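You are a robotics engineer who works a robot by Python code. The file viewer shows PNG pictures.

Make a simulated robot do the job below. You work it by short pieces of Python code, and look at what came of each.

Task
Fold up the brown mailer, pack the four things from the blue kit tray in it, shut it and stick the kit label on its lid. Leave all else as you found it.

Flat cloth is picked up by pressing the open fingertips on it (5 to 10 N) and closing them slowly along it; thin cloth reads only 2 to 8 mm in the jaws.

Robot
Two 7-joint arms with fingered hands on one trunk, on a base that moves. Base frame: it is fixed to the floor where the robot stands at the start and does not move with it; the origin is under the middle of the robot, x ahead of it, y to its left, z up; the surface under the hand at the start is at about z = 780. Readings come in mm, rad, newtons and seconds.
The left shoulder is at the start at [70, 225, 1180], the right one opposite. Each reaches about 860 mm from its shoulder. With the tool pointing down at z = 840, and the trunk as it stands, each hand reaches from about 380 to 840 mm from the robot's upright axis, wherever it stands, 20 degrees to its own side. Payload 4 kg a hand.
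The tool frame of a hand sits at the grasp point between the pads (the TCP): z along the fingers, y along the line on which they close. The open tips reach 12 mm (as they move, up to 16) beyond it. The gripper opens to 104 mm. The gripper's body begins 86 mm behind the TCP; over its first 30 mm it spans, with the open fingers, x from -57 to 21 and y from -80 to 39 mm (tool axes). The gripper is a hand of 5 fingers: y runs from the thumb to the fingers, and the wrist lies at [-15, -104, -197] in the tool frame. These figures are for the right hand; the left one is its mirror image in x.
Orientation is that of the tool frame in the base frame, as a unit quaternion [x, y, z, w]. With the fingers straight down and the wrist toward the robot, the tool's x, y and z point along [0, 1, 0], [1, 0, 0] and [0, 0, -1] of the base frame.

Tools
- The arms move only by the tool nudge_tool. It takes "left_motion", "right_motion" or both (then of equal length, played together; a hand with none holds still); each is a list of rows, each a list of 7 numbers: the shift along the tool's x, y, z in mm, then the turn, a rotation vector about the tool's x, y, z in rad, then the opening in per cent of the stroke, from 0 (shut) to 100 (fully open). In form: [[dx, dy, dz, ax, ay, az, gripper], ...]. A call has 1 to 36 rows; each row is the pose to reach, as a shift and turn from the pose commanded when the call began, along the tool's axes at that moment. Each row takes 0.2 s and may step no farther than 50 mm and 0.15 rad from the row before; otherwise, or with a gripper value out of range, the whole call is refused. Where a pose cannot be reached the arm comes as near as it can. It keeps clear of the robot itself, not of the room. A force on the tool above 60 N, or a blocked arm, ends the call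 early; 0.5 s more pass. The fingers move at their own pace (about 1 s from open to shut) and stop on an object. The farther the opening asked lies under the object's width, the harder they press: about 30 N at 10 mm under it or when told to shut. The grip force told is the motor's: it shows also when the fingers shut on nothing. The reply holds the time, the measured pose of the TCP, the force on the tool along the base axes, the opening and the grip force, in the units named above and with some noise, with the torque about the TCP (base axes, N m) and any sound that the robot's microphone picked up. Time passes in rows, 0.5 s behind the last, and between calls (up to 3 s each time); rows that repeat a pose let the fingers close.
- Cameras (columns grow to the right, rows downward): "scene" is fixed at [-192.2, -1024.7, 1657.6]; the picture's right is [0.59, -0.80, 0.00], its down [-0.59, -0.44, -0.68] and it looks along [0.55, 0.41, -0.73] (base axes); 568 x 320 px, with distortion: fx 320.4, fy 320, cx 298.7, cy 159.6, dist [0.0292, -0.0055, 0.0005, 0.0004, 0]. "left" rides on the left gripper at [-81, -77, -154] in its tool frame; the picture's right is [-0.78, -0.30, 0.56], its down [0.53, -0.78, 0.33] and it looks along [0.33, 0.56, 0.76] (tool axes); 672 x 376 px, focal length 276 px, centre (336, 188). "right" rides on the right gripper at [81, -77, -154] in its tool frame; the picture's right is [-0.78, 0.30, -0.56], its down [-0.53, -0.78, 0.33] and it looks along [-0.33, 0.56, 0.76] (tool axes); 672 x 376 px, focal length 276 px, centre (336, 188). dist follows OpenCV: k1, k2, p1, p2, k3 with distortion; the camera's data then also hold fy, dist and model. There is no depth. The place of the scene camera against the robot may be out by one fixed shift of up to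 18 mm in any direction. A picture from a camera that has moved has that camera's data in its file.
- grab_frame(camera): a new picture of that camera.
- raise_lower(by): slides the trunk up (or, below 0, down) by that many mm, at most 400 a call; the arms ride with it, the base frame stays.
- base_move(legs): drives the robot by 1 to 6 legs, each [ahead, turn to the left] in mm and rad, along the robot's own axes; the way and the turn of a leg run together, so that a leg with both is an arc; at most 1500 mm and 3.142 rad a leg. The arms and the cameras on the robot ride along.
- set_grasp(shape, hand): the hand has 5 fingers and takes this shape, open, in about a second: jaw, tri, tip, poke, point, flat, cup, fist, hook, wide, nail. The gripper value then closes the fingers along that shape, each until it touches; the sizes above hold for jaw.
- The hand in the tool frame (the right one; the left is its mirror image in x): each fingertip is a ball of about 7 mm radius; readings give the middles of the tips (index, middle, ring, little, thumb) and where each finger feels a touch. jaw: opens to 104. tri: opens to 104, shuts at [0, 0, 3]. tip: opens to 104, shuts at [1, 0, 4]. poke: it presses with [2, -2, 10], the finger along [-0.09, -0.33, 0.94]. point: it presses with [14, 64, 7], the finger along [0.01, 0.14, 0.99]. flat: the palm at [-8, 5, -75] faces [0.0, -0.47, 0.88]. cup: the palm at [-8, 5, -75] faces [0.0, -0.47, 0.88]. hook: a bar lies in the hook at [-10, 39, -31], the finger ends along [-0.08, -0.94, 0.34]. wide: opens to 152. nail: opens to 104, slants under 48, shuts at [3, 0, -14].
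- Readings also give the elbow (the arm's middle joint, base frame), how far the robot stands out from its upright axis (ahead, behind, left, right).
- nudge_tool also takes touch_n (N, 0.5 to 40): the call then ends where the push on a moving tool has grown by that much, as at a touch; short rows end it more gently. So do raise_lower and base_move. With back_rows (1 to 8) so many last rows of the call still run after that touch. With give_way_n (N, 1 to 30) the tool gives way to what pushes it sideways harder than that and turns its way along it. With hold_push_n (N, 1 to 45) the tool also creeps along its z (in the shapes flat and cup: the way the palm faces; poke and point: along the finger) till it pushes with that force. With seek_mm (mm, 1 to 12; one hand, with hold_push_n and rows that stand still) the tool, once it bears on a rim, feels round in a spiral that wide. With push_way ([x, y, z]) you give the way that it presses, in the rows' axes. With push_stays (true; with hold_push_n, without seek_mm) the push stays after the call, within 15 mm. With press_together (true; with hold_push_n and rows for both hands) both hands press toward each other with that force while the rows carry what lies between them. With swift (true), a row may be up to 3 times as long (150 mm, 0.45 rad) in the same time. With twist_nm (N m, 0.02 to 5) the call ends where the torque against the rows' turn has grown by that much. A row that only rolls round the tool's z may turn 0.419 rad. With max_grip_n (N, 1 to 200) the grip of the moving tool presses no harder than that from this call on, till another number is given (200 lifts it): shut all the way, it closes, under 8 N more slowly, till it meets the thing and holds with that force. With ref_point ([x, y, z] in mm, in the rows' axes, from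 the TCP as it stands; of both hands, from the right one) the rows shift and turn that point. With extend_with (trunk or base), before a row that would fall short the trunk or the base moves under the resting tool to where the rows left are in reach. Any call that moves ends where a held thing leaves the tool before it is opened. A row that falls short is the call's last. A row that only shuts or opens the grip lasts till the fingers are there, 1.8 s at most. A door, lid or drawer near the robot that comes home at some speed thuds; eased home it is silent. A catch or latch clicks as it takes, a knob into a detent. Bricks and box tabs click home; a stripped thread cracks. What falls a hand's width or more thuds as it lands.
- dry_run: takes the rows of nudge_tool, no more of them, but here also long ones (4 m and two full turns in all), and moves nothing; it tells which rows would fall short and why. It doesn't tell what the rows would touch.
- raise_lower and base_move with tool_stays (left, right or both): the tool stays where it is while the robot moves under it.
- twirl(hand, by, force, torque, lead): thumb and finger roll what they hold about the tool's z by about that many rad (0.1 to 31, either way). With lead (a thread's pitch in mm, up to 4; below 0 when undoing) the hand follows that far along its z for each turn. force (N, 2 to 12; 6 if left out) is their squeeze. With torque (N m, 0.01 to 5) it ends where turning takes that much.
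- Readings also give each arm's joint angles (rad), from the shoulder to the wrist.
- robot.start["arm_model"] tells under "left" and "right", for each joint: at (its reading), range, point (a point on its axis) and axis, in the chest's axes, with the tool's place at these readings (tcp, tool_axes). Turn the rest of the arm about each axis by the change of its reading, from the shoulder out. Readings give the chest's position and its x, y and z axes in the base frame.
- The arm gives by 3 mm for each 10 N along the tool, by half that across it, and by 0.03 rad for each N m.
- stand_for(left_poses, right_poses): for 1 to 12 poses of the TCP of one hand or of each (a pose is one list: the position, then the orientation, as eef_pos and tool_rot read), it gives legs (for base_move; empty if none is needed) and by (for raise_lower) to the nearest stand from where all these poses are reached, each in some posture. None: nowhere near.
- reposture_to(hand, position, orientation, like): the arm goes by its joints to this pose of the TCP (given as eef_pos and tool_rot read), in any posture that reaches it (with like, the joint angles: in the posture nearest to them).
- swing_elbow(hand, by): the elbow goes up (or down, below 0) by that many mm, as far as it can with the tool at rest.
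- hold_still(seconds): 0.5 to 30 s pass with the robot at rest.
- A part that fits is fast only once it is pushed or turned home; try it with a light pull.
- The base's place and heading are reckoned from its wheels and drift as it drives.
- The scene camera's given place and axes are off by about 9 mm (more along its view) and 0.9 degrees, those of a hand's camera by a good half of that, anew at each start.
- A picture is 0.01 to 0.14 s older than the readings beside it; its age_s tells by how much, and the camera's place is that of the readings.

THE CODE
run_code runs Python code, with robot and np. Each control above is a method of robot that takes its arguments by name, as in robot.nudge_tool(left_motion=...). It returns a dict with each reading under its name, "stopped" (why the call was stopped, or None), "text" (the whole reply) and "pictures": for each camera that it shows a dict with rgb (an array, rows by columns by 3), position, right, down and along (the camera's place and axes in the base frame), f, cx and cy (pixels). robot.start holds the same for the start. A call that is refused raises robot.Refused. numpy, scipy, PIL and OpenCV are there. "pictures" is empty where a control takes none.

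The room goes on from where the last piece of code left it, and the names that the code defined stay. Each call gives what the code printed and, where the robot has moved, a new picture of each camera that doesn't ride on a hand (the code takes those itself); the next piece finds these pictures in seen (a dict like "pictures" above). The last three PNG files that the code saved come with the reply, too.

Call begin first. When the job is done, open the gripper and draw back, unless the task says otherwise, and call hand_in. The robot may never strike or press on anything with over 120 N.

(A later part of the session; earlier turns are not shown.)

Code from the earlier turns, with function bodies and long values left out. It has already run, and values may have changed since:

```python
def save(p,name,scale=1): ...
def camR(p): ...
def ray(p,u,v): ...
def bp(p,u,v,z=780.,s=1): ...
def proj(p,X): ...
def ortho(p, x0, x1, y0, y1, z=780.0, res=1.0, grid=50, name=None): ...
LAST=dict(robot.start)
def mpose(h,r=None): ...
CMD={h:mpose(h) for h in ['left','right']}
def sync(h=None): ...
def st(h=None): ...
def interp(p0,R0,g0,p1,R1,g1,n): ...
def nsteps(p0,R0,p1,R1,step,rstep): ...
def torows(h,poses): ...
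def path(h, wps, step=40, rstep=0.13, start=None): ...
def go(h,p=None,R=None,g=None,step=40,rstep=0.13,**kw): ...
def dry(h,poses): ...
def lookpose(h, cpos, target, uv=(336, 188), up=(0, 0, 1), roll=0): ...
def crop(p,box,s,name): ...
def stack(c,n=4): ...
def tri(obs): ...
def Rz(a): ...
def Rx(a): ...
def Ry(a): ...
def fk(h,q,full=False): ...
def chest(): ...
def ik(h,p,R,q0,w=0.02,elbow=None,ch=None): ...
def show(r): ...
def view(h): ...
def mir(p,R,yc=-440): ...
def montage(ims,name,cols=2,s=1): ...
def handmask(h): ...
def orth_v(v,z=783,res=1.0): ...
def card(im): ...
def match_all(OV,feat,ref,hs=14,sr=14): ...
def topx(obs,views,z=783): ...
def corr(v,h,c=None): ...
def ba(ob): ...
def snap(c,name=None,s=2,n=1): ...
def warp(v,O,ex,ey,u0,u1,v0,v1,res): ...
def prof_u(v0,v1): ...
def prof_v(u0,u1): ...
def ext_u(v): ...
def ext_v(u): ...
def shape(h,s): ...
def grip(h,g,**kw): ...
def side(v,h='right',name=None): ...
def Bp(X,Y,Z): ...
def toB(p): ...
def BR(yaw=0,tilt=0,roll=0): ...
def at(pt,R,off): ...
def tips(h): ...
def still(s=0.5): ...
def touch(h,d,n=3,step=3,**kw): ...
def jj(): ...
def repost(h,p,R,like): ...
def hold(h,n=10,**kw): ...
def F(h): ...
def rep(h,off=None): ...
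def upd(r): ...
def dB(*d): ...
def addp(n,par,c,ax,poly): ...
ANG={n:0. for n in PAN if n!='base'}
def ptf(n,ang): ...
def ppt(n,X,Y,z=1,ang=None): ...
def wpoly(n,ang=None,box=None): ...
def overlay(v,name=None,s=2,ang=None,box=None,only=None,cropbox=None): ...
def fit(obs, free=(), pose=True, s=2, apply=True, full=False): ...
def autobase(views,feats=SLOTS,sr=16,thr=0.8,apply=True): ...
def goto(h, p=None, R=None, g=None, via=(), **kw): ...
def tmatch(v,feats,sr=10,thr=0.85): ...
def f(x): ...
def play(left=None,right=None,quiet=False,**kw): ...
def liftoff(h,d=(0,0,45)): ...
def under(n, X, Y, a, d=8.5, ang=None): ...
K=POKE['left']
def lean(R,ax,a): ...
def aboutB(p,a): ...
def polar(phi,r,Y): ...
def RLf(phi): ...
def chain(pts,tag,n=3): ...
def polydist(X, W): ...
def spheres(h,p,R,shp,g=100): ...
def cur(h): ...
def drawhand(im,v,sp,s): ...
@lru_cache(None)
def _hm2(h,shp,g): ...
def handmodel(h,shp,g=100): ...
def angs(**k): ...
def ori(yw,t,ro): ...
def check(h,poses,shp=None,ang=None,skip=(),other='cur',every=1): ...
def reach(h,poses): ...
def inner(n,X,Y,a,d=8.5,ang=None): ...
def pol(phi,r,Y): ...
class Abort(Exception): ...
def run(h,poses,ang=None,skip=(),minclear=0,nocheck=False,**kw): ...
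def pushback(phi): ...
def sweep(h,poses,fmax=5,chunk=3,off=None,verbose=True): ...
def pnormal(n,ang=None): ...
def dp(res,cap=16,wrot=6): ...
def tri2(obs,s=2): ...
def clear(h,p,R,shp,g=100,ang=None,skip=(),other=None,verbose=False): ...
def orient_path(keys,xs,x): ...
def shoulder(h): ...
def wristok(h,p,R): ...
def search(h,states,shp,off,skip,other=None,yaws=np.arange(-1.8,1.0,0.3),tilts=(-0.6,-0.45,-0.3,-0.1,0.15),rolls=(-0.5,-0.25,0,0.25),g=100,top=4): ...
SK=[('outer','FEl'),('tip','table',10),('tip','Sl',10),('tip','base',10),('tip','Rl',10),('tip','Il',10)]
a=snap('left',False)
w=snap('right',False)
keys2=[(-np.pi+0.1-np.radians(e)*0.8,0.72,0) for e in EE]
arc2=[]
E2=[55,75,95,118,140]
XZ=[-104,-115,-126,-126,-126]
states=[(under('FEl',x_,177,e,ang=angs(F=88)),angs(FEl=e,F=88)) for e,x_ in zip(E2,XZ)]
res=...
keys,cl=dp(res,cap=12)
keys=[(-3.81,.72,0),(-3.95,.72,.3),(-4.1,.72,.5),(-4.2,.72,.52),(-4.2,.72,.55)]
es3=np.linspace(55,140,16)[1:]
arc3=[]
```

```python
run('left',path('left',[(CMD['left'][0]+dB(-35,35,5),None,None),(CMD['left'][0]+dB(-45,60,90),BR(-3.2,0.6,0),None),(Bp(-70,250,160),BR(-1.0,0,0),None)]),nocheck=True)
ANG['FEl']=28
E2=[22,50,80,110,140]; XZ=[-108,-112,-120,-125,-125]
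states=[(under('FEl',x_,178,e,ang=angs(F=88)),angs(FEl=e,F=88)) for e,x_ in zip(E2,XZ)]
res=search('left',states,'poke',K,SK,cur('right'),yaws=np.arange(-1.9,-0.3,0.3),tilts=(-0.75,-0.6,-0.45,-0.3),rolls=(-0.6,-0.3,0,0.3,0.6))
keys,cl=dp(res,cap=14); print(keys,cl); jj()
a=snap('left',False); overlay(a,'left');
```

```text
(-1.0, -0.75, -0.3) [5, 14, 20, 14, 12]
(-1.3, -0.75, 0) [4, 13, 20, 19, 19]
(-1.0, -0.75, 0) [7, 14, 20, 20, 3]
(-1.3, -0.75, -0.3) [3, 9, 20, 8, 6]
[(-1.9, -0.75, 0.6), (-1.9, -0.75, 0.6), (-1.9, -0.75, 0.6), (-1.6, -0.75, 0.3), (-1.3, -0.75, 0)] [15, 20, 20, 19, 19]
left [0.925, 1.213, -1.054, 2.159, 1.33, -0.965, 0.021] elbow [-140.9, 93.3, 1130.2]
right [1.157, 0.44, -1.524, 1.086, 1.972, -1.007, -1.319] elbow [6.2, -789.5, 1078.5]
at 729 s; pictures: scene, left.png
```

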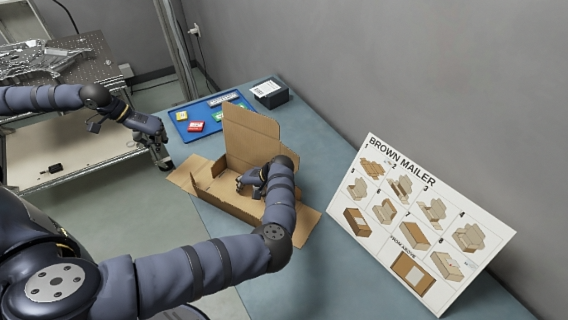

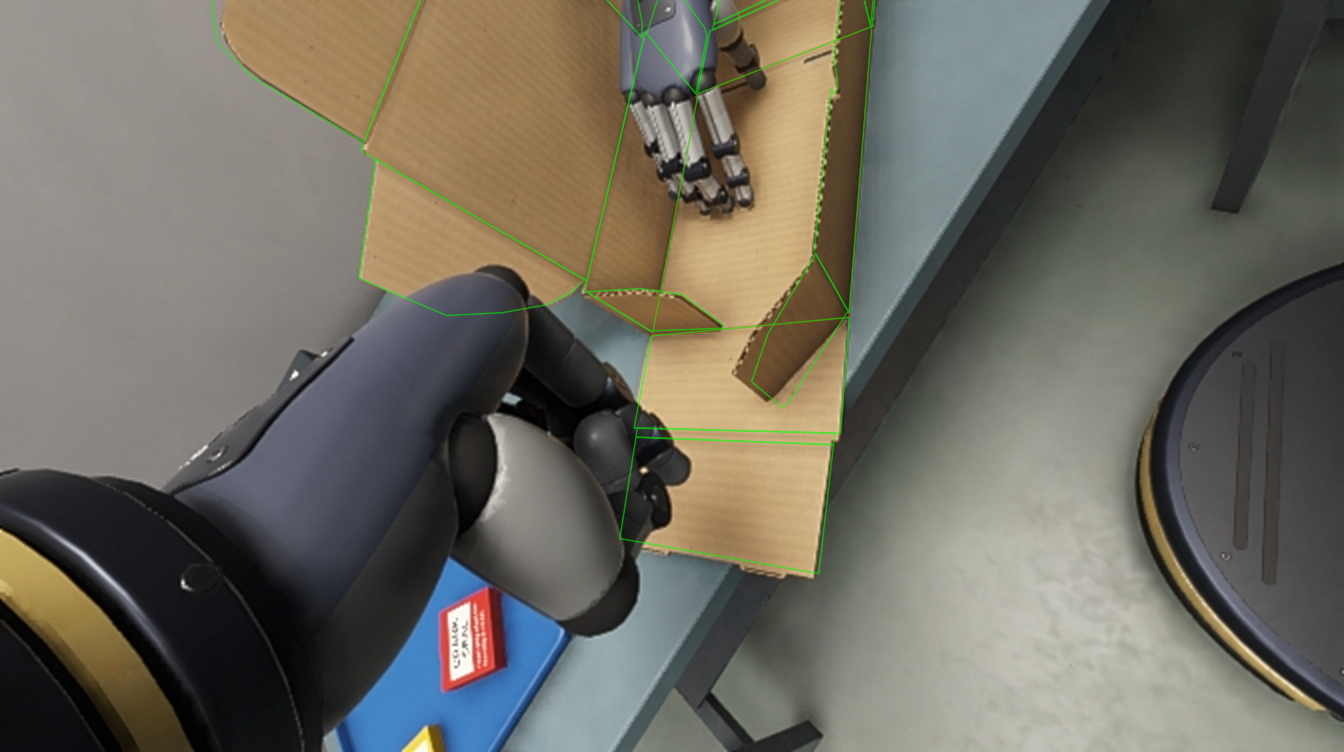

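```python
ANG['FEl']=38
keys=[(-1.05,-0.75,0),(-1.05,-0.75,0),(-1.15,-0.75,0),(-1.3,-0.75,0),(-1.3,-0.75,0)]
es3=np.linspace(32,140,20); arc3=[]
for e in es3:
    R=orient_path(keys,E2,e); arc3.append((at(under('FEl',np.interp(e,E2,XZ),178,e,ang=angs(F=88)),R,K),R,100))
R0=arc3[0][1]; p0=arc3[0][0]
app=path('left',[(p0+dB(-30,30,50),R0,None),(p0+dB(-15,10,0),R0,None),(p0,R0,None)],step=30)
print(check('left',app,skip=SK),check('left',arc3,ang=[angs(FEl=e,F=88) for e in es3],skip=SK),reach('left',app+arc3))
run('left',app,skip=SK)
sweep('left',arc3,fmax=4,chunk=2,off=K)
ANG['FEl']=140
overlay(snap('right',False),'r1');
run('left',arc3[::-1][1:13],nocheck=True)
ANG['FEl']=92
run('left',path('left',[(CMD['left'][0]+dB(-8,30,10),None,None),(Bp(-50,230,170),BR(-1.0,0,0),None)]),minclear=-3,skip=SK)
still(); a=snap('left',False); w=snap('right',False); overlay(a,'left');overlay(w,'right');
```

```text
(26, 8, ('FEl', 26, 'tip')) (10, 0, ('FEl', 10, 'mid')) every row is in reach
[[0.3, 0.4, -0.3], [-0.4, 0.1, -0.5], [-0.6, 0.7, -0.8], [-0.2, 0.7, 0.1], [-0.3, 0.4, -0.4], [0.2, 0.5, 0.3], [-0.5, 0.2, -0.5], [-0.3, 0.7, 0.7], [0.2, 0.7, -0.1], [0.6, 0.9, 0.3]]
left pt [-34.6  77.6  49.4] F [0.6 0.9 0.3] touch [[-6.9, 4.1, 7.2], None, None, None, None]
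at 755 s; pictures: scene, r1.png, left.png, right.png
```

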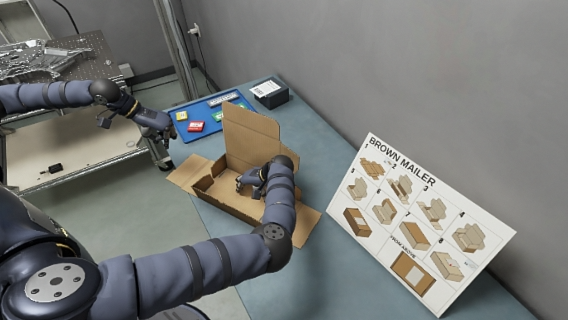

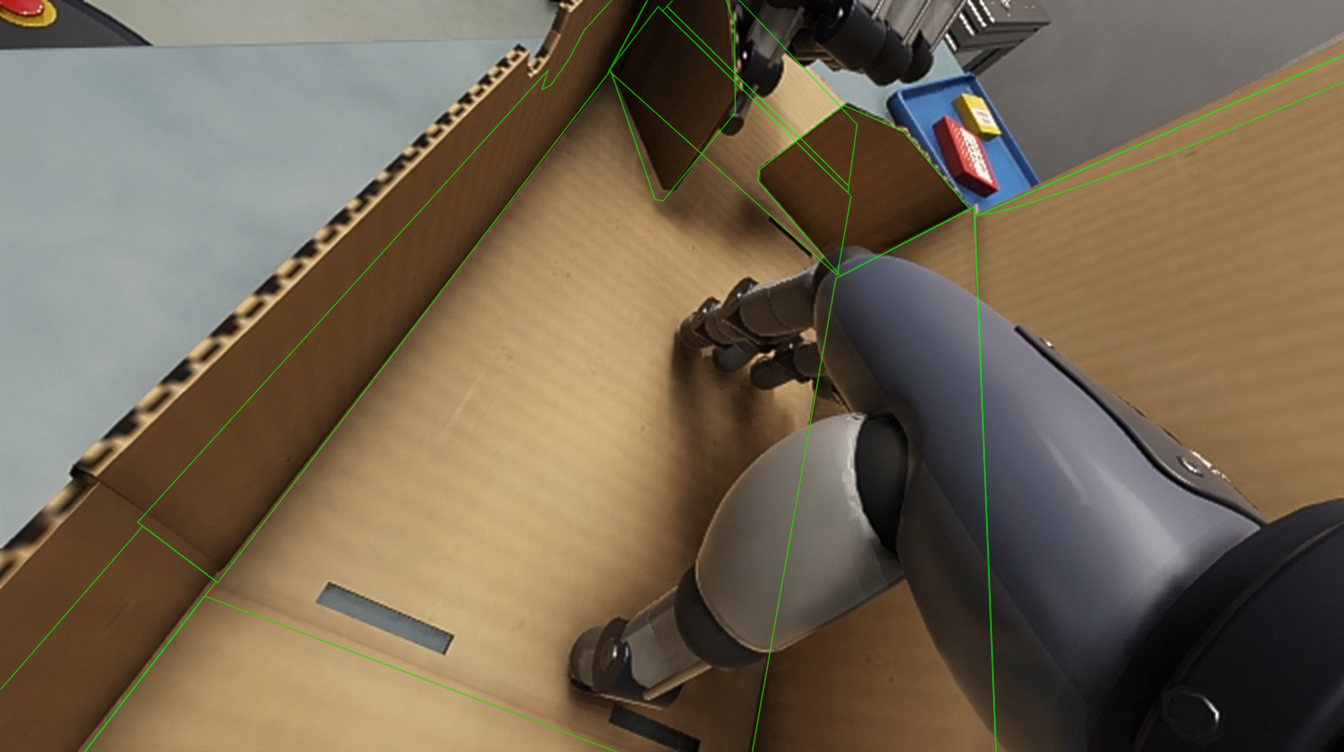

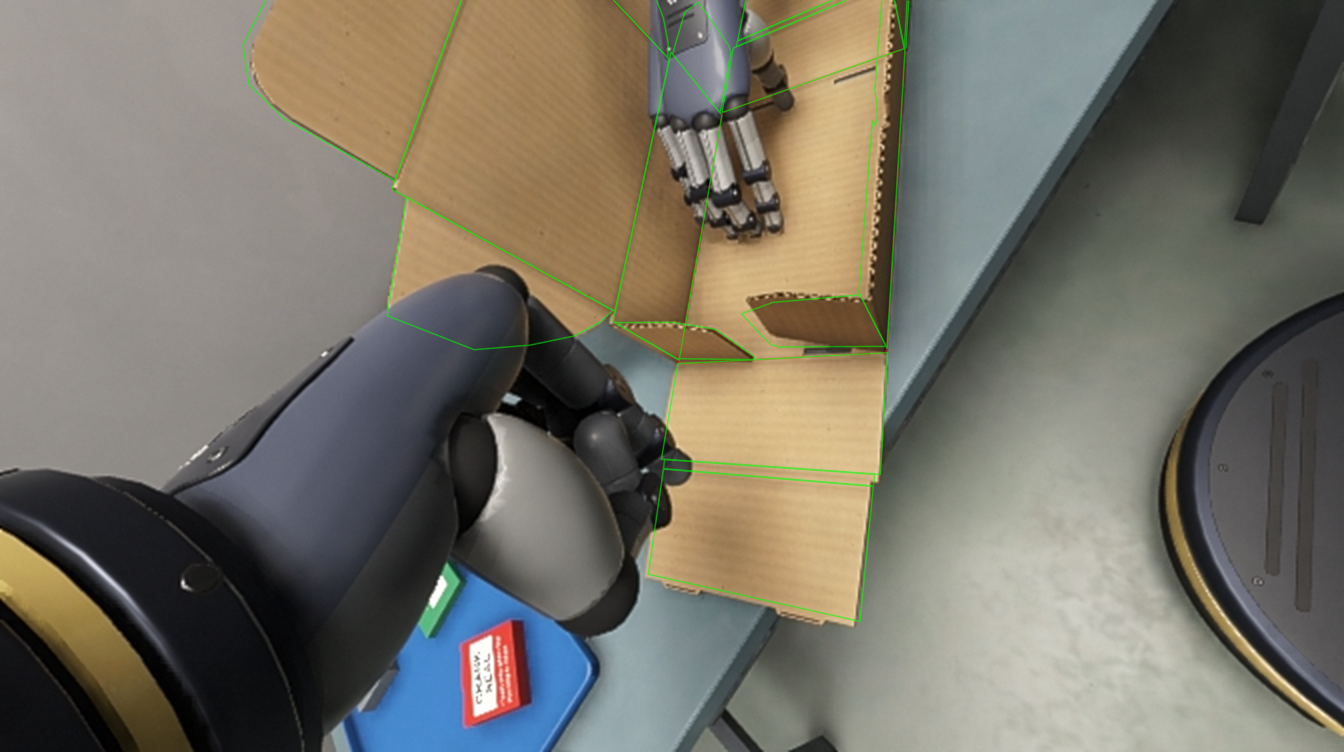

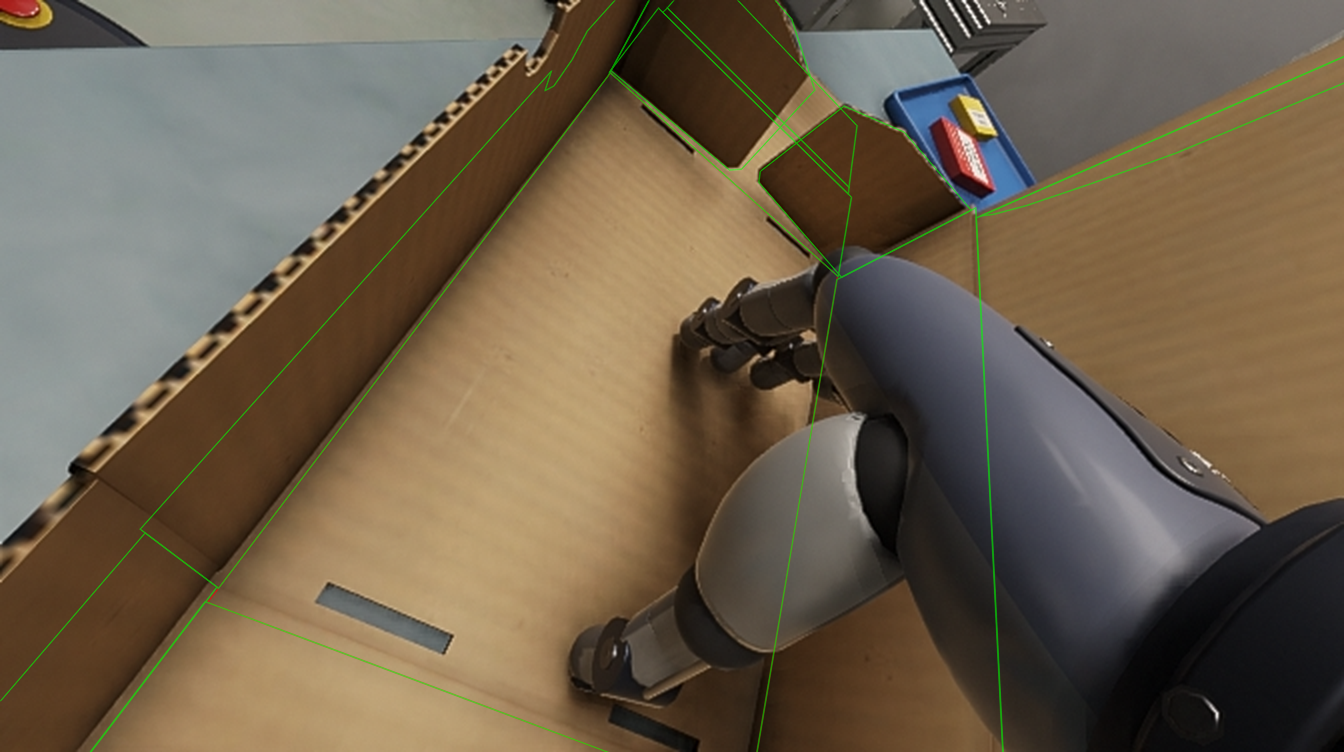

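```python
fit([(w,'F',-153,-10.5,520,52),(w,'F',-153,-117.5,80,470),(a,'F',-153,117.5,870,298),(a,'FEl',-134,191,749,302),(w,'FEl',-134,191,808,73),(w,'FEl',-85,191,738,167)],['F','FEl'],pose=False)
RL=BR(-np.pi,0.65)
def spol(s,phi,r,X): return Bp(X,s*(120.5+r*np.cos(np.radians(phi))),1+r*np.sin(np.radians(phi)))
app=path('left',[(at(Bp(-100,255,90),BR(-2.4,0.5),K),BR(-2.4,0.5),None),(at(Bp(-95,255,30),RL,K),RL,None),(at(Bp(-93,255,-15),RL,K),RL,None),(at(Bp(-64,255,-15),RL,K),RL,None)],step=25)
SKS=[('outer','Il'),('tip','table'),('index','table'),('mid','table'),('ring','table'),('little','table')]
print(check('left',app,skip=SKS))
run('left',app,skip=SKS,minclear=-2)
arc=[(at(spol(1,b,135,-63),RL,K),RL,100) for b in np.linspace(-5,52,15)]
sweep('left',arc,fmax=4,chunk=3,off=K)
ANG.update(Sl=48,Rl=8,Il=8)
overlay(snap('right',False),'r1');overlay(snap('left',False),'l1')
run('left',[(at(spol(1,b,135,-63),RL,K),RL,100) for b in np.linspace(45,8,6)],nocheck=True)
run('left',path('left',[(CMD['left'][0]+dB(-35,0,0),None,None),(Bp(-110,260,130),BR(-2.4,0.5),None),(Bp(-70,250,200),BR(-1.0,0),None)]),nocheck=True)
ANG.update(Sl=22,Rl=0,Il=0)
still(); a=snap('left',False); overlay(a,'left');
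```

```text
d [-0.  0. -0. -0. -0. -0.] yaw 6.1 {'F': np.float64(81.3), 'FEl': np.float64(97.4)} res [ 1.3 -0.9 -5.8 15.2  1.3 -3.4 -0.8 -2.2  2.2  1.2  3.  -0.7]
(9, 21, ('Il', 9, 'thumb'))
[[-0.1, -0.2, -0.5], [-1.1, -0.3, -0.8], [-0.1, 0.5, -1.2], [-0.7, 0.6, -1.1], [0.1, 0.3, -0.7]]
left pt [-63.6 203.1 107.5] F [ 0.1  0.3 -0.7] touch [[2.1, 1.0, -6.0], None, None, None, None]
at 781 s; pictures: scene, r1.png, l1.png, left.png
```

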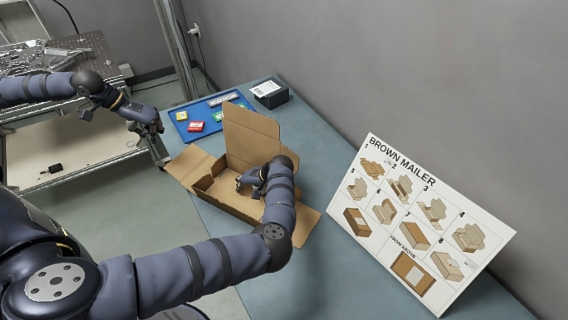

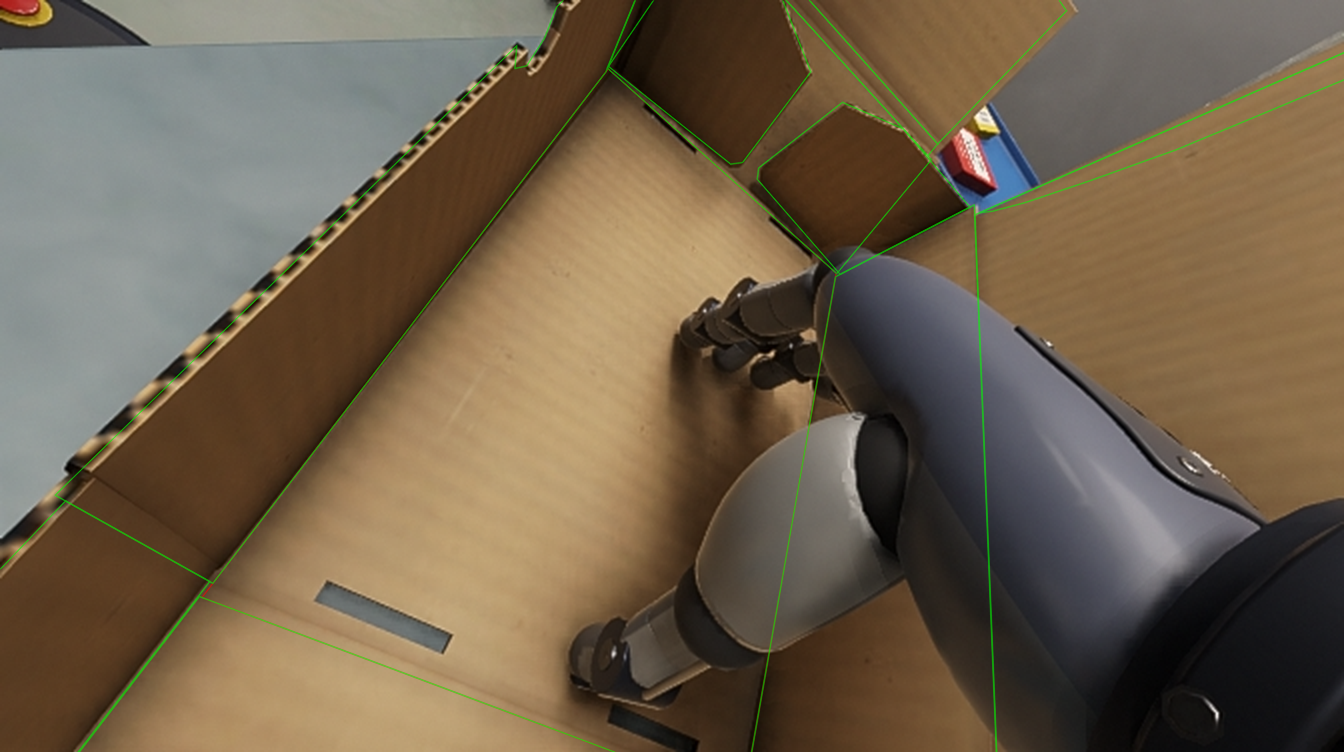

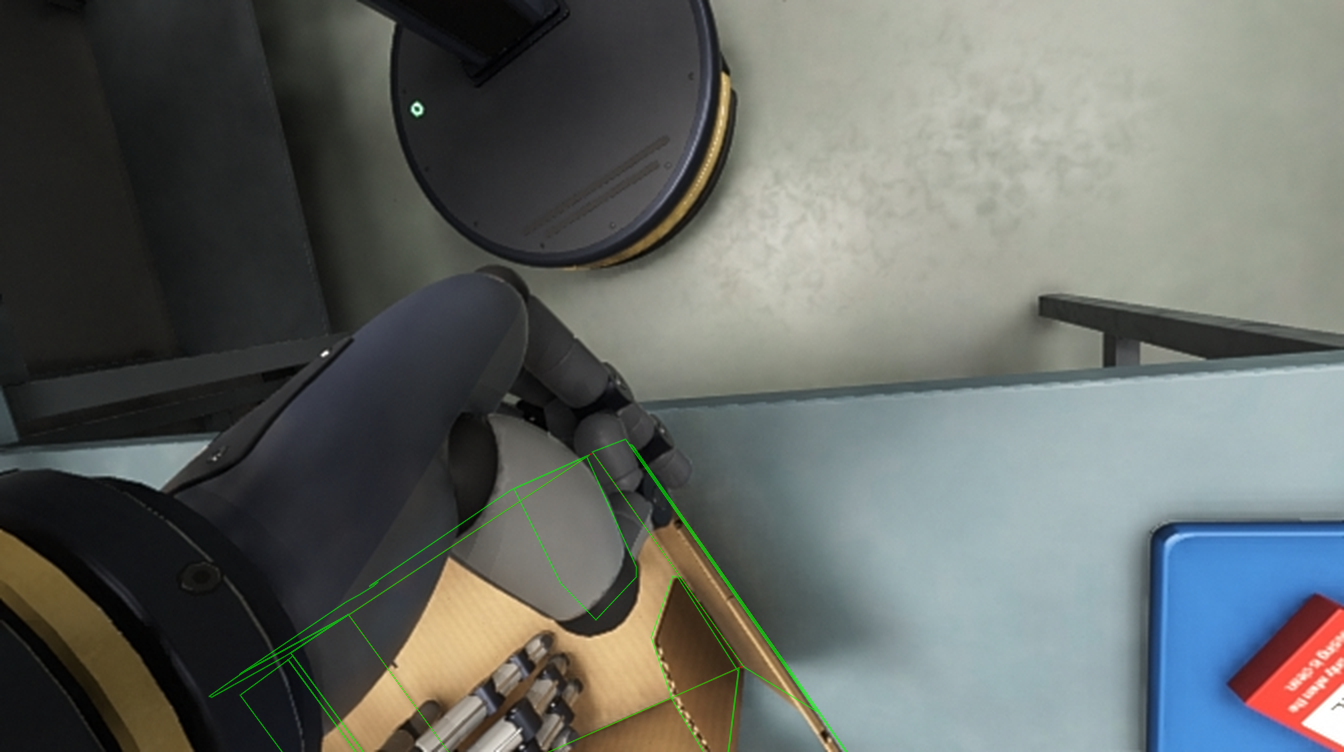

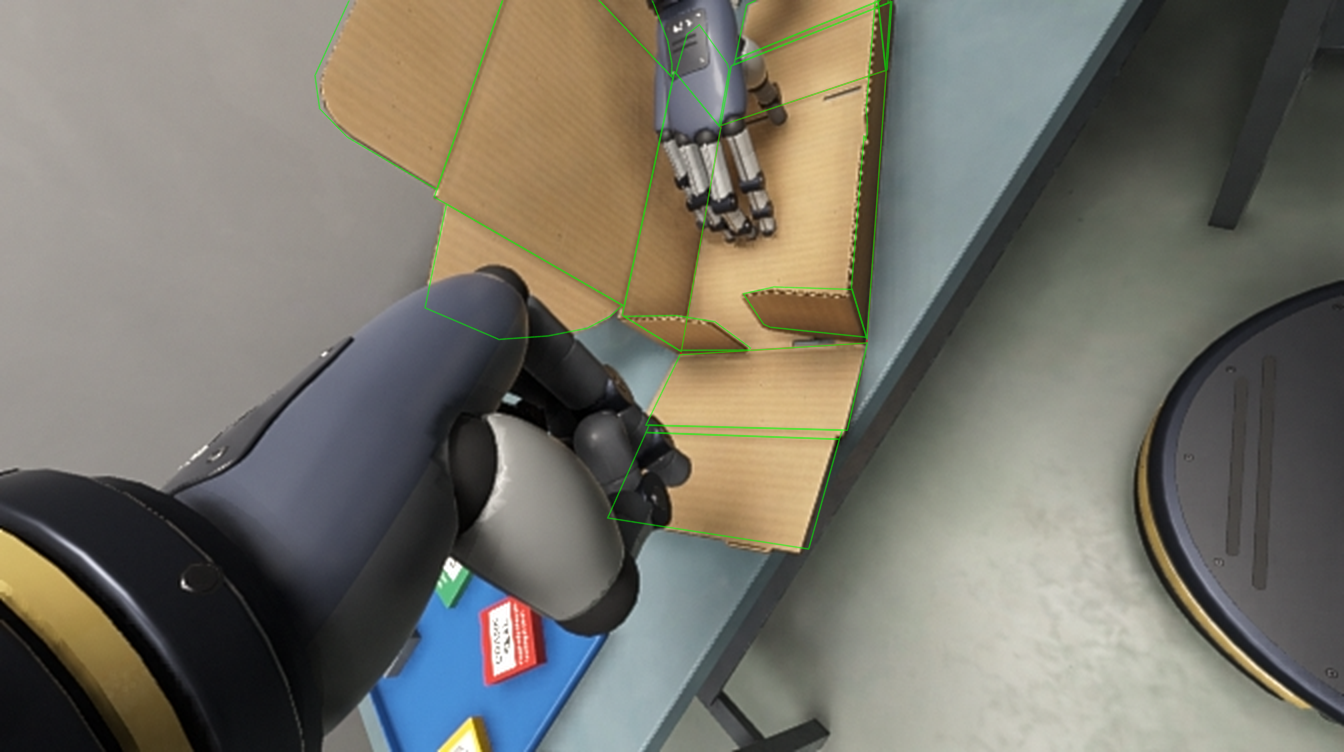

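```python
np.set_printoptions(precision=2,suppress=True)
vs=snap('scene',False); vl=snap('left',False); vr=snap('right',False)
overlay(vs,'o_s'); overlay(vl,'o_l'); overlay(vr,'o_r')
st(); jj(); print(LAST.keys())
```

```text
left p [ 115.3 -231.5  979.9] err [-0.52  0.82 -0.1 ] rerr 0.004 F [0.2, 0.6, 0.0] op 0.0 gf 0.1
right p [ 229.  -515.7  792.5] err [2.5 0.8 0.6] rerr 0.007 F [0.8, -0.3, 13.9] op 91.0 gf 0.1
left [1.054, 1.236, -1.07, 2.182, 1.421, -1.025, 0.038] elbow [-137.1, 95.6, 1148.9]
right [1.157, 0.44, -1.524, 1.087, 1.97, -1.002, -1.314] elbow [7.4, -789.1, 1080.2]
dict_keys(['stopped', 'text', 'time_s', 'left_eef_pos', 'left_tool_rot', 'left_contact_force', 'left_torque', 'left_opening', 'left_gripper_force', 'left_shape', 'left_fingertips', 'left_joint angles', 'left_elbow', 'right_eef_pos', 'right_tool_rot', 'right_contact_force', 'right_torque', 'right_opening', 'right_gripper_force', 'right_shape', 'right_fingertips', 'right_joint angles', 'right_elbow', 'trunk travel left (down, up)', 'robot x, y, heading', 'stands out', 'chest position', 'chest axes', 'pictures', 'arm_model', "right joints allow a turn about the tool's z of", 'right hand out of reach, approached as far as the arm can', "left joints allow a turn about the tool's z of", 'left hand out of reach, approached as far as the arm can', 'stopped in row 11 (left hand)', 'left_still pressing with', 'stopped in row 7 (right hand)', 'stopped in row 3 (right hand)', 'stopped in row 8 (right hand)', 'right_still pressing with', 'left_mean force', 'right_mean force', 'right_touch'])
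at 783 s; pictures: o_s.png, o_l.png, o_r.png
```

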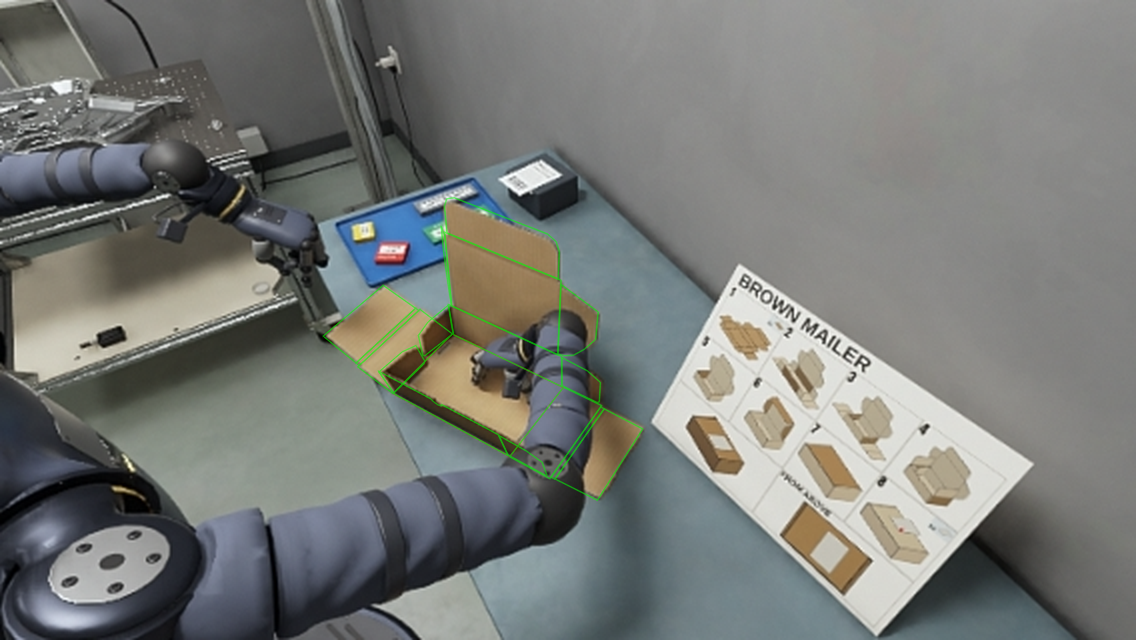

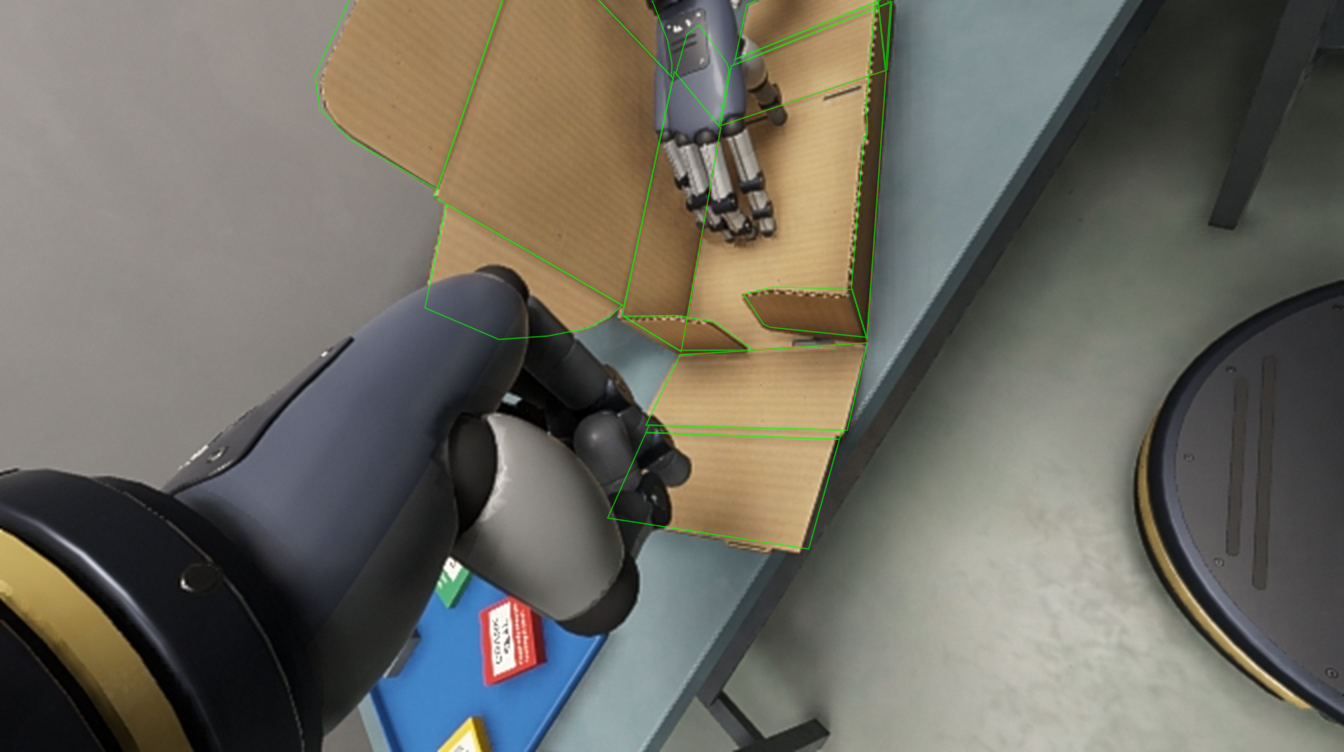

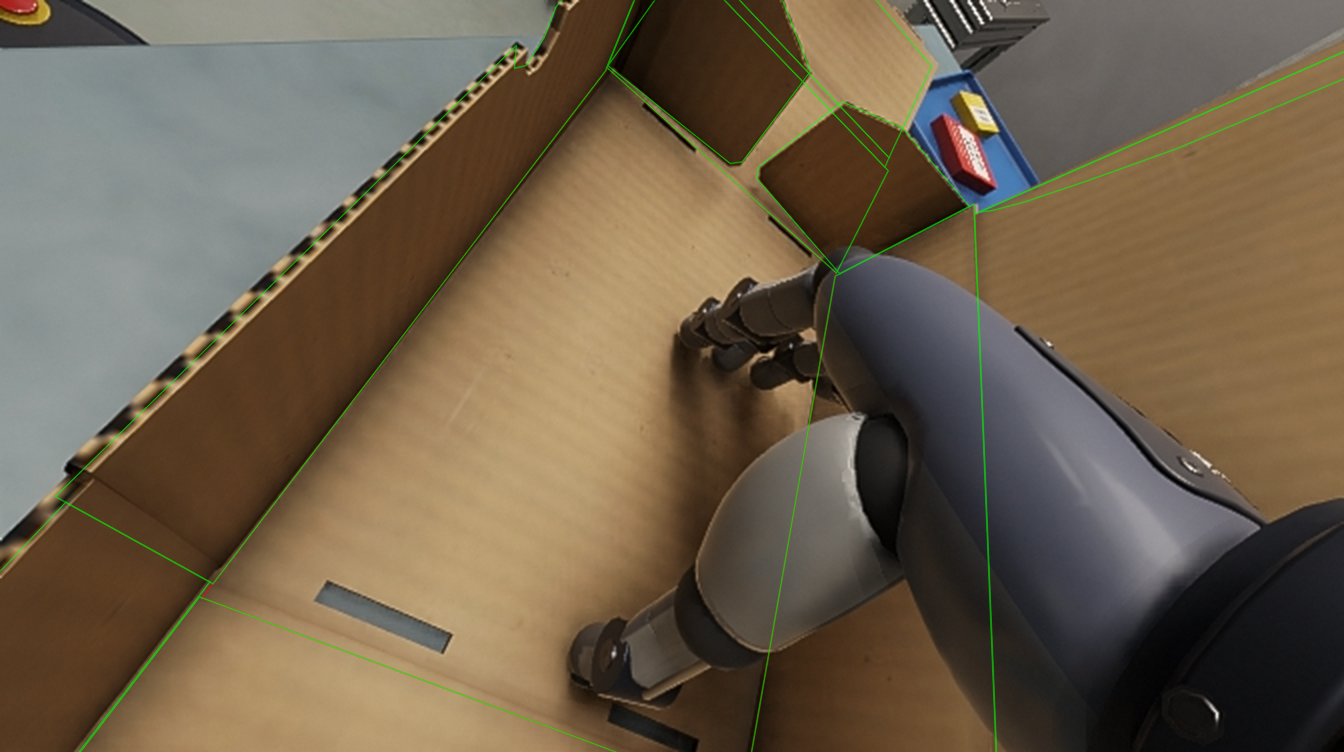

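```python
for g in (0,50,100):
    A,T=handmodel('left','jaw',g); print(g,[ (t,a.round(0).tolist()) for a,t in zip(A,T) if t=='tip'])
print(tips('right'))
```

```text
0 [(np.str_('tip'), [-6.0, 7.0, 4.0, 8.0]), (np.str_('tip'), [-6.0, 13.0, -3.0, 8.0]), (np.str_('tip'), [11.0, 7.0, 4.0, 8.0]), (np.str_('tip'), [11.0, 13.0, -3.0, 8.0]), (np.str_('tip'), [27.0, 7.0, 0.0, 8.0]), (np.str_('tip'), [27.0, 13.0, -7.0, 8.0])]
50 [(np.str_('tip'), [-6.0, 33.0, 4.0, 8.0]), (np.str_('tip'), [11.0, 33.0, 4.0, 8.0]), (np.str_('tip'), [27.0, 33.0, 0.0, 8.0])]
100 [(np.str_('tip'), [-6.0, 59.0, 4.0, 8.0]), (np.str_('tip'), [11.0, 59.0, 4.0, 8.0]), (np.str_('tip'), [27.0, 59.0, 0.0, 8.0])]
[[   6.11   15.47   10.39]
 [  23.61   15.98   10.64]
 [  40.19   15.91   14.16]
 [  55.72   11.39   33.66]
 [  11.23 -100.99   10.11]]
at 783 s; pictures: none, as the robot has not moved
```

```python
def ftip(h,g): return np.array([2.5 if h=='left' else -2.5,7+0.52*g,4])
def ttip(h,g): return np.array([0,-8-0.52*g,3])
def pdist(h,p,R,shp,g,ang,n):
    X,r,T=spheres(h,p,R,shp,g); d=polydist(X,wpoly(n,ang))-r-1; i=d.argmin(); return d[i],str(T[i])
def sideang(s,S,RI,**k):
    t='l' if s>0 else 'r'; a=dict(ANG); a['S'+t]=S; a['R'+t]=min(RI,90); a['I'+t]=max(RI-90,0); a.update(k); return a
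def sidepose(h,s,S,RI,r,tilt,g,X=-12,yaw=None,roll=0):
    t='l' if s>0 else 'r'; a=sideang(s,S,RI)
    c=Bp(*ppt('I'+t,X,s*(202.5+r),1-9,a)); R=BR(-s*1.57 if yaw is None else yaw,tilt,roll)
    return at(c,R,ftip(h,g)),R,g,a
oth=cur('right')
for S,RI,r,tilt,g in [(21,0,55,.75,0),(21,0,65,.75,0),(21,0,65,.9,0),(35,0,62,.75,0),(50,0,60,.75,0),(70,0,55,.75,0),(90,0,55,.75,0),(90,30,55,.75,30),(90,60,55,.7,50),(90,90,55,.6,70),(90,120,55,.4,70),(90,150,55,.2,50),(90,170,55,.0,25),(90,180,52,0,8)]:
    p,R,g,a=sidepose('left',1,S,RI,r,tilt,g)
    print((S,RI,r,tilt,g),toB(p).round(),'thumb',toB(p+R@ttip('left',g)).round(),round(wristok('left',p,R)),clear('left',p,R,'jaw',g,ang=a,other=oth,verbose=True))
```

```text
(21, 0, 55, 0.75, 0) [-15. 254.  49.] thumb [-15. 262.  53.] 140 [('Il', -8, 'fing'), ('Rl', 15, 'fing'), ('Sl', 21, 'fing'), ('table', 34, 'tip'), ('tray', 112, 'tip'), ('disp', 391, 'little')]
(21, 0, 65, 0.75, 0) [-15. 263.  53.] thumb [-15. 271.  56.] 144 [('Il', -8, 'fing'), ('Rl', 23, 'fing'), ('Sl', 29, 'fing'), ('table', 38, 'tip'), ('tray', 106, 'little'), ('disp', 391, 'little')]
(21, 0, 65, 0.9, 0) [-15. 262.  53.] thumb [-15. 270.  58.] 132 [('Il', -8, 'fing'), ('Rl', 17, 'fing'), ('Sl', 23, 'fing'), ('table', 37, 'fing'), ('tray', 106, 'tip'), ('disp', 390, 'little')]
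(35, 0, 62, 0.75, 0) [-15. 246.  84.] thumb [-15. 254.  87.] 148 [('Il', -7, 'tip'), ('Rl', 31, 'fing'), ('Sl', 37, 'fing'), ('BEl', 56, 'fing'), ('tray', 128, 'tip'), ('disp', 393, 'little')]
(50, 0, 60, 0.75, 0) [-15. 221. 112.] thumb [-15. 229. 115.] 148 [('Il', -7, 'tip'), ('Rl', 40, 'fing'), ('Sl', 46, 'fing'), ('L', 58, 'little'), ('tray', 158, 'tip'), ('disp', 397, 'little')]
(70, 0, 55, 0.75, 0) [-15. 178. 134.] thumb [-15. 186. 138.] 136 [('Il', -8, 'tip'), ('Rl', 43, 'fing'), ('Sl', 50, 'fing'), ('L', 54, 'little'), ('tray', 202, 'tip'), ('disp', 400, 'little')]
(90, 0, 55, 0.75, 0) [-15. 132. 146.] thumb [-15. 140. 149.] 118 [('Il', -8, 'tip'), ('Rl', 47, 'tip'), ('Sl', 54, 'tip'), ('L', 55, 'little'), ('tray', 243, 'tip'), ('disp', 405, 'little')]
(90, 30, 55, 0.75, 30) [-15. 111. 153.] thumb [-15. 130. 166.] 109 [('Il', -5, 'little'), ('Rl', 47, 'tip'), ('FEl', 54, 'tip'), ('Sl', 54, 'tip'), ('tray', 264, 'ttip'), ('disp', 409, 'little')]
(90, 60, 55, 0.7, 50) [-15.  94. 139.] thumb [-15. 122. 159.] 104 [('Il', -4, 'fing'), ('other', 34, 'fing/fing'), ('Rl', 47, 'tip'), ('FEl', 49, 'tip'), ('tray', 267, 'ttip'), ('disp', 412, 'little')]
(90, 90, 55, 0.6, 70) [-15.  92. 113.] thumb [-15. 130. 135.] 111 [('Il', 0, 'tip'), ('other', 16, 'fing/fing'), ('FEl', 44, 'tip'), ('Rl', 47, 'tip'), ('tray', 250, 'ttip'), ('disp', 414, 'little')]
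(90, 120, 55, 0.4, 70) [-15. 100.  77.] thumb [-15. 142.  91.] 126 [('Il', 0, 'tip'), ('other', 13, 'fing/fing'), ('Sl', 17, 'ttip'), ('Rl', 17, 'ttip'), ('tray', 225, 'ttip'), ('disp', 412, 'little')]
(90, 150, 55, 0.2, 50) [-15. 110.  43.] thumb [-15. 144.  47.] 132 [('Il', 0, 'tip'), ('Sl', 14, 'ttip'), ('Rl', 14, 'thumb'), ('BEl', 20, 'ttip'), ('tray', 215, 'ttip'), ('disp', 404, 'palm')]
(90, 170, 55, 0.0, 25) [-15. 115.  27.] thumb [-15. 136.  24.] 131 [('Il', 0, 'tip'), ('FEl', 5, 'tip'), ('Sl', 6, 'ttip'), ('base', 14, 'tip'), ('tray', 198, 'wrist'), ('disp', 398, 'little')]
(90, 180, 52, 0, 8) [-15. 116.  28.] thumb [-15. 128.  25.] 131 [('FEl', -3, 'tip'), ('Sl', -2, 'ttip'), ('Il', 0, 'tip'), ('BEl', 10, 'tip'), ('tray', 198, 'wrist'), ('disp', 398, 'little')]
at 783 s; pictures: none, as the robot has not moved
```

```python
for S,RI,r,tilt,g in [(21,0,65,-.6,0),(21,0,65,-.75,0),(21,0,70,-.9,0),(35,0,65,-.75,0),(50,0,62,-.75,0),(70,0,58,-.75,0),(90,0,55,-.75,0),(90,0,55,-.75,50),(90,30,55,-.75,50),(90,60,55,-.7,70),(90,90,55,-.6,70),(90,120,55,-.4,55),(90,150,55,-.2,35),(90,170,55,-.1,20),(90,180,52,0,8)]:
    p,R,g,a=sidepose('left',1,S,RI,r,tilt,g)
    print((S,RI,r,tilt,g),toB(p).round(),'thumb',toB(p+R@ttip('left',g)).round(),round(wristok('left',p,R)),clear('left',p,R,'jaw',g,ang=a,other=oth,verbose=True)[:5])
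```

```text
(21, 0, 65, -0.6, 0) [-15. 269.  45.] thumb [-15. 274.  38.] 82 [('Il', -8, 'tip'), ('table', 31, 'ttip'), ('Rl', 57, 'tip'), ('Sl', 64, 'tip'), ('tray', 93, 'little')]
(21, 0, 65, -0.75, 0) [-15. 269.  43.] thumb [-15. 273.  36.] 62 [('Il', -8, 'tip'), ('table', 29, 'ttip'), ('Rl', 57, 'tip'), ('Sl', 64, 'tip'), ('tray', 91, 'little')]
(21, 0, 70, -0.9, 0) [-15. 273.  44.] thumb [-15. 276.  36.] 40 [('Il', -6, 'tip'), ('table', 28, 'thumb'), ('Rl', 62, 'tip'), ('Sl', 69, 'tip'), ('tray', 86, 'little')]
(35, 0, 65, -0.75, 0) [-15. 254.  76.] thumb [-15. 258.  68.] 83 [('Il', -7, 'tip'), ('Rl', 57, 'tip'), ('table', 62, 'ttip'), ('Sl', 64, 'tip'), ('tray', 116, 'little')]
(50, 0, 62, -0.75, 0) [-15. 228. 104.] thumb [-15. 232.  96.] 103 [('Il', -5, 'tip'), ('Rl', 54, 'tip'), ('Sl', 61, 'tip'), ('table', 89, 'ttip'), ('tray', 136, 'cuff')]
(70, 0, 58, -0.75, 0) [-15. 185. 128.] thumb [-15. 188. 120.] 123 [('Il', -4, 'fing'), ('Rl', 49, 'ttip'), ('Sl', 56, 'ttip'), ('BEl', 77, 'tip'), ('tray', 152, 'cuff')]
(90, 0, 55, -0.75, 0) [-15. 137. 136.] thumb [-15. 141. 129.] 132 [('Il', 0, 'tip'), ('Rl', 42, 'ttip'), ('Sl', 48, 'ttip'), ('FEl', 57, 'ttip'), ('tray', 155, 'wrist')]
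(90, 0, 55, -0.75, 50) [-15. 156. 118.] thumb [-15. 179.  93.] 123 [('Il', 0, 'tip'), ('Rl', 47, 'tip'), ('Sl', 52, 'ttip'), ('FEl', 58, 'tip'), ('tray', 141, 'wrist')]
(90, 30, 55, -0.75, 50) [-15. 124. 115.] thumb [-15. 147.  89.] 123 [('Il', 0, 'tip'), ('Rl', 21, 'ttip'), ('Sl', 21, 'ttip'), ('BEl', 34, 'ttip'), ('tray', 135, 'wrist')]
(90, 60, 55, -0.7, 70) [-15. 107.  90.] thumb [-15. 139.  59.] 117 [('Il', 0, 'tip'), ('Sl', 9, 'ttip'), ('Rl', 16, 'ttip'), ('BEl', 18, 'ttip'), ('tray', 125, 'wrist')]
(90, 90, 55, -0.6, 70) [-15.  97.  64.] thumb [-15. 132.  36.] 114 [('Il', 0, 'tip'), ('Sl', 2, 'ttip'), ('FEl', 13, 'ttip'), ('BEl', 14, 'ttip'), ('tray', 124, 'wrist')]
(90, 120, 55, -0.4, 55) [-15.  96.  46.] thumb [-15. 128.  29.] 122 [('Sl', -2, 'ttip'), ('Il', 0, 'tip'), ('FEl', 10, 'ttip'), ('BEl', 12, 'ttip'), ('tray', 147, 'wrist')]
(90, 150, 55, -0.2, 35) [-15. 104.  32.] thumb [-15. 129.  24.] 127 [('Sl', -1, 'ttip'), ('Il', 0, 'tip'), ('FEl', 10, 'ttip'), ('BEl', 12, 'ttip'), ('tray', 170, 'wrist')]
(90, 170, 55, -0.1, 20) [-15. 113.  26.] thumb [-15. 131.  21.] 128 [('Il', 0, 'tip'), ('Sl', 1, 'ttip'), ('FEl', 5, 'tip'), ('BEl', 12, 'ttip'), ('tray', 180, 'wrist')]
(90, 180, 52, 0, 8) [-15. 116.  28.] thumb [-15. 128.  25.] 131 [('FEl', -3, 'tip'), ('Sl', -2, 'ttip'), ('Il', 0, 'tip'), ('BEl', 10, 'tip'), ('tray', 198, 'wrist')]
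at 783 s; pictures: none, as the robot has not moved
```

```python
def settle(h,p,R,g,a,n,shp='jaw',gap=0):
    nn=-pnormal(n,a)
    for i in range(6):
        d,_=pdist(h,p,R,shp,g,a,n)
        if abs(d-gap)<0.3: break
        p=p+nn*(gap-d)
    return p
shape('left','jaw'); grip('left',0)
print(LAST['left_fingertips'])
R=BR(-1.57,-0.7)
ps=path('left',[(Bp(-40,310,130),BR(-1.4,-0.5),0),(Bp(-15,305,34),R,0)])
print(check('left',ps)); run('left',ps,minclear=8); still(); st('left'); jj()
v=snap('left',False); overlay(v,'o_l')
for S,r in [(21,62),(35,62),(50,60),(70,57),(90,55)]:
    p,R_,g,a=sidepose('left',1,S,0,r,-0.7,0); p=settle('left',p,R_,0,a,'Il'); print(S,toB(p).round(),clear('left',p,R_,'jaw',0,ang=a,other=oth,verbose=True)[:3])
```

```text
[[-5.3, 47.1, 6.2], [11.2, 3.5, 3.6], [28.0, 6.0, -0.5], [43.4, 35.8, -11.8], [-0.4, -5.9, 3.1]]
(20, 7, ('table', 20, 'ttip'))
left p [ 164.3 -171.5  814.1] err [-0.34  0.26  0.1 ] rerr 0.007 F [-0.7, 0.6, 0.1] op 19.8 gf 25.6
left [0.531, 0.883, -0.789, 1.08, 2.51, -1.332, -1.902] elbow [-131.9, 36.4, 1017.5]
right [1.159, 0.44, -1.524, 1.089, 1.97, -1.005, -1.314] elbow [7.4, -789.1, 1080.2]
21 [-15. 276.  17.] [('Il', 0, 'fing'), ('table', 2, 'ttip'), ('Rl', 63, 'tip')]
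35 [-15. 260.  62.] [('Il', 0, 'fing'), ('table', 48, 'ttip'), ('Rl', 58, 'tip')]
50 [-15. 235.  95.] [('Il', 0, 'fing'), ('Rl', 55, 'tip'), ('Sl', 61, 'tip')]
70 [-15. 190. 125.] [('Il', 0, 'fing'), ('Rl', 50, 'tip'), ('Sl', 57, 'tip')]
90 [-15. 137. 137.] [('Il', 0, 'fing'), ('Rl', 42, 'ttip'), ('Sl', 49, 'ttip')]
at 796 s; pictures: scene, o_l.png
```

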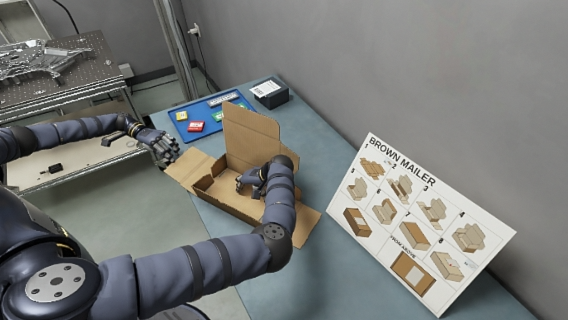

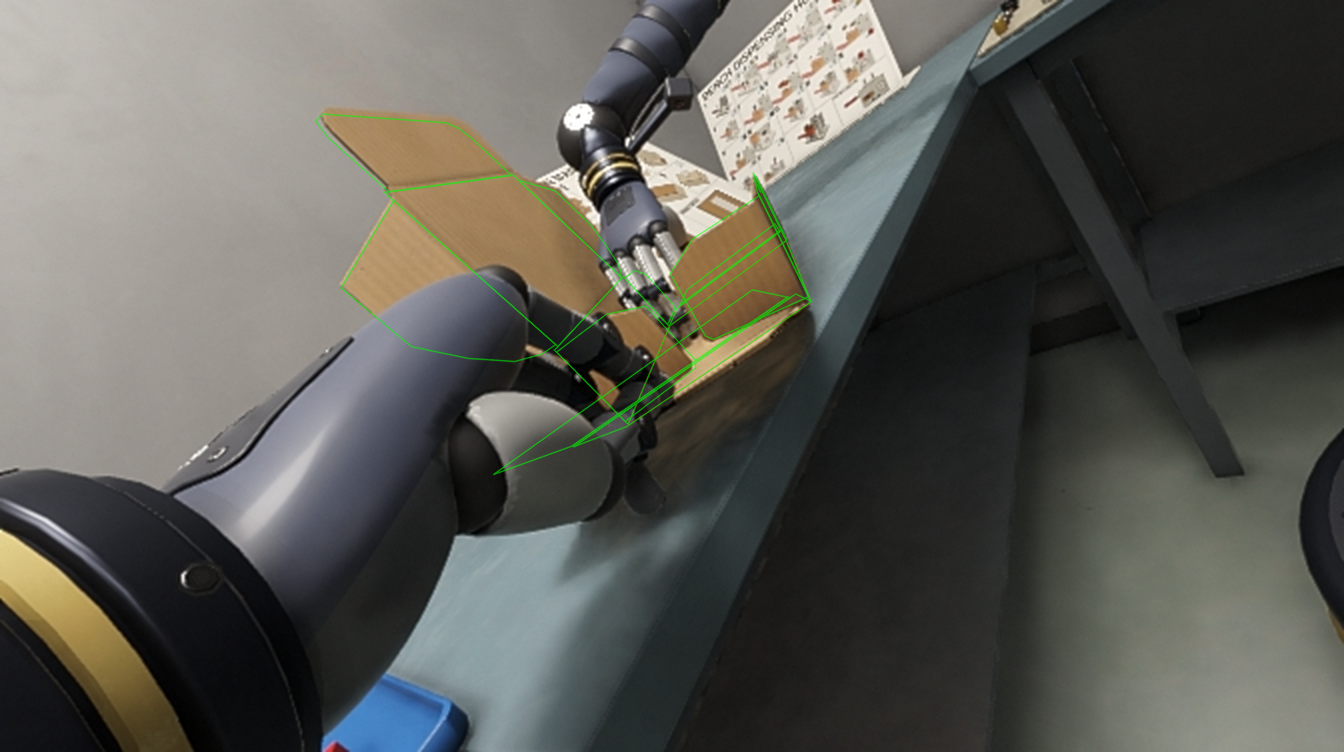

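```python
print(LAST['left_fingertips'],LAST.get('left_touch'))
go('left',Bp(-15,315,70)); grip('left',60); still(); print(LAST['left_fingertips'])
grip('left',6); still(); print(LAST['left_fingertips']); st('left')
```

```text
[[-5.9, 36.4, 7.3], [9.5, -4.2, 0.4], [26.9, 24.6, 0.2], [43.6, 27.0, -11.2], [-4.2, 21.4, -10.4]] None
[[-6.1, 38.1, 3.6], [10.3, 38.2, 4.1], [27.4, 39.3, 0.7], [41.8, 40.8, -12.1], [0.0, -38.7, 2.5]]
[[-6.2, 10.5, 3.8], [10.8, 9.6, 3.9], [27.0, 10.6, 0.1], [41.4, 11.6, -11.8], [0.3, -11.7, 2.7]]
left p [ 163.1 -162.5  848.2] err [-0.47 -0.68 -1.8 ] rerr 0.005 F [0.4, -0.2, -0.8] op 5.2 gf 0.0
at 804 s; pictures: scene
```

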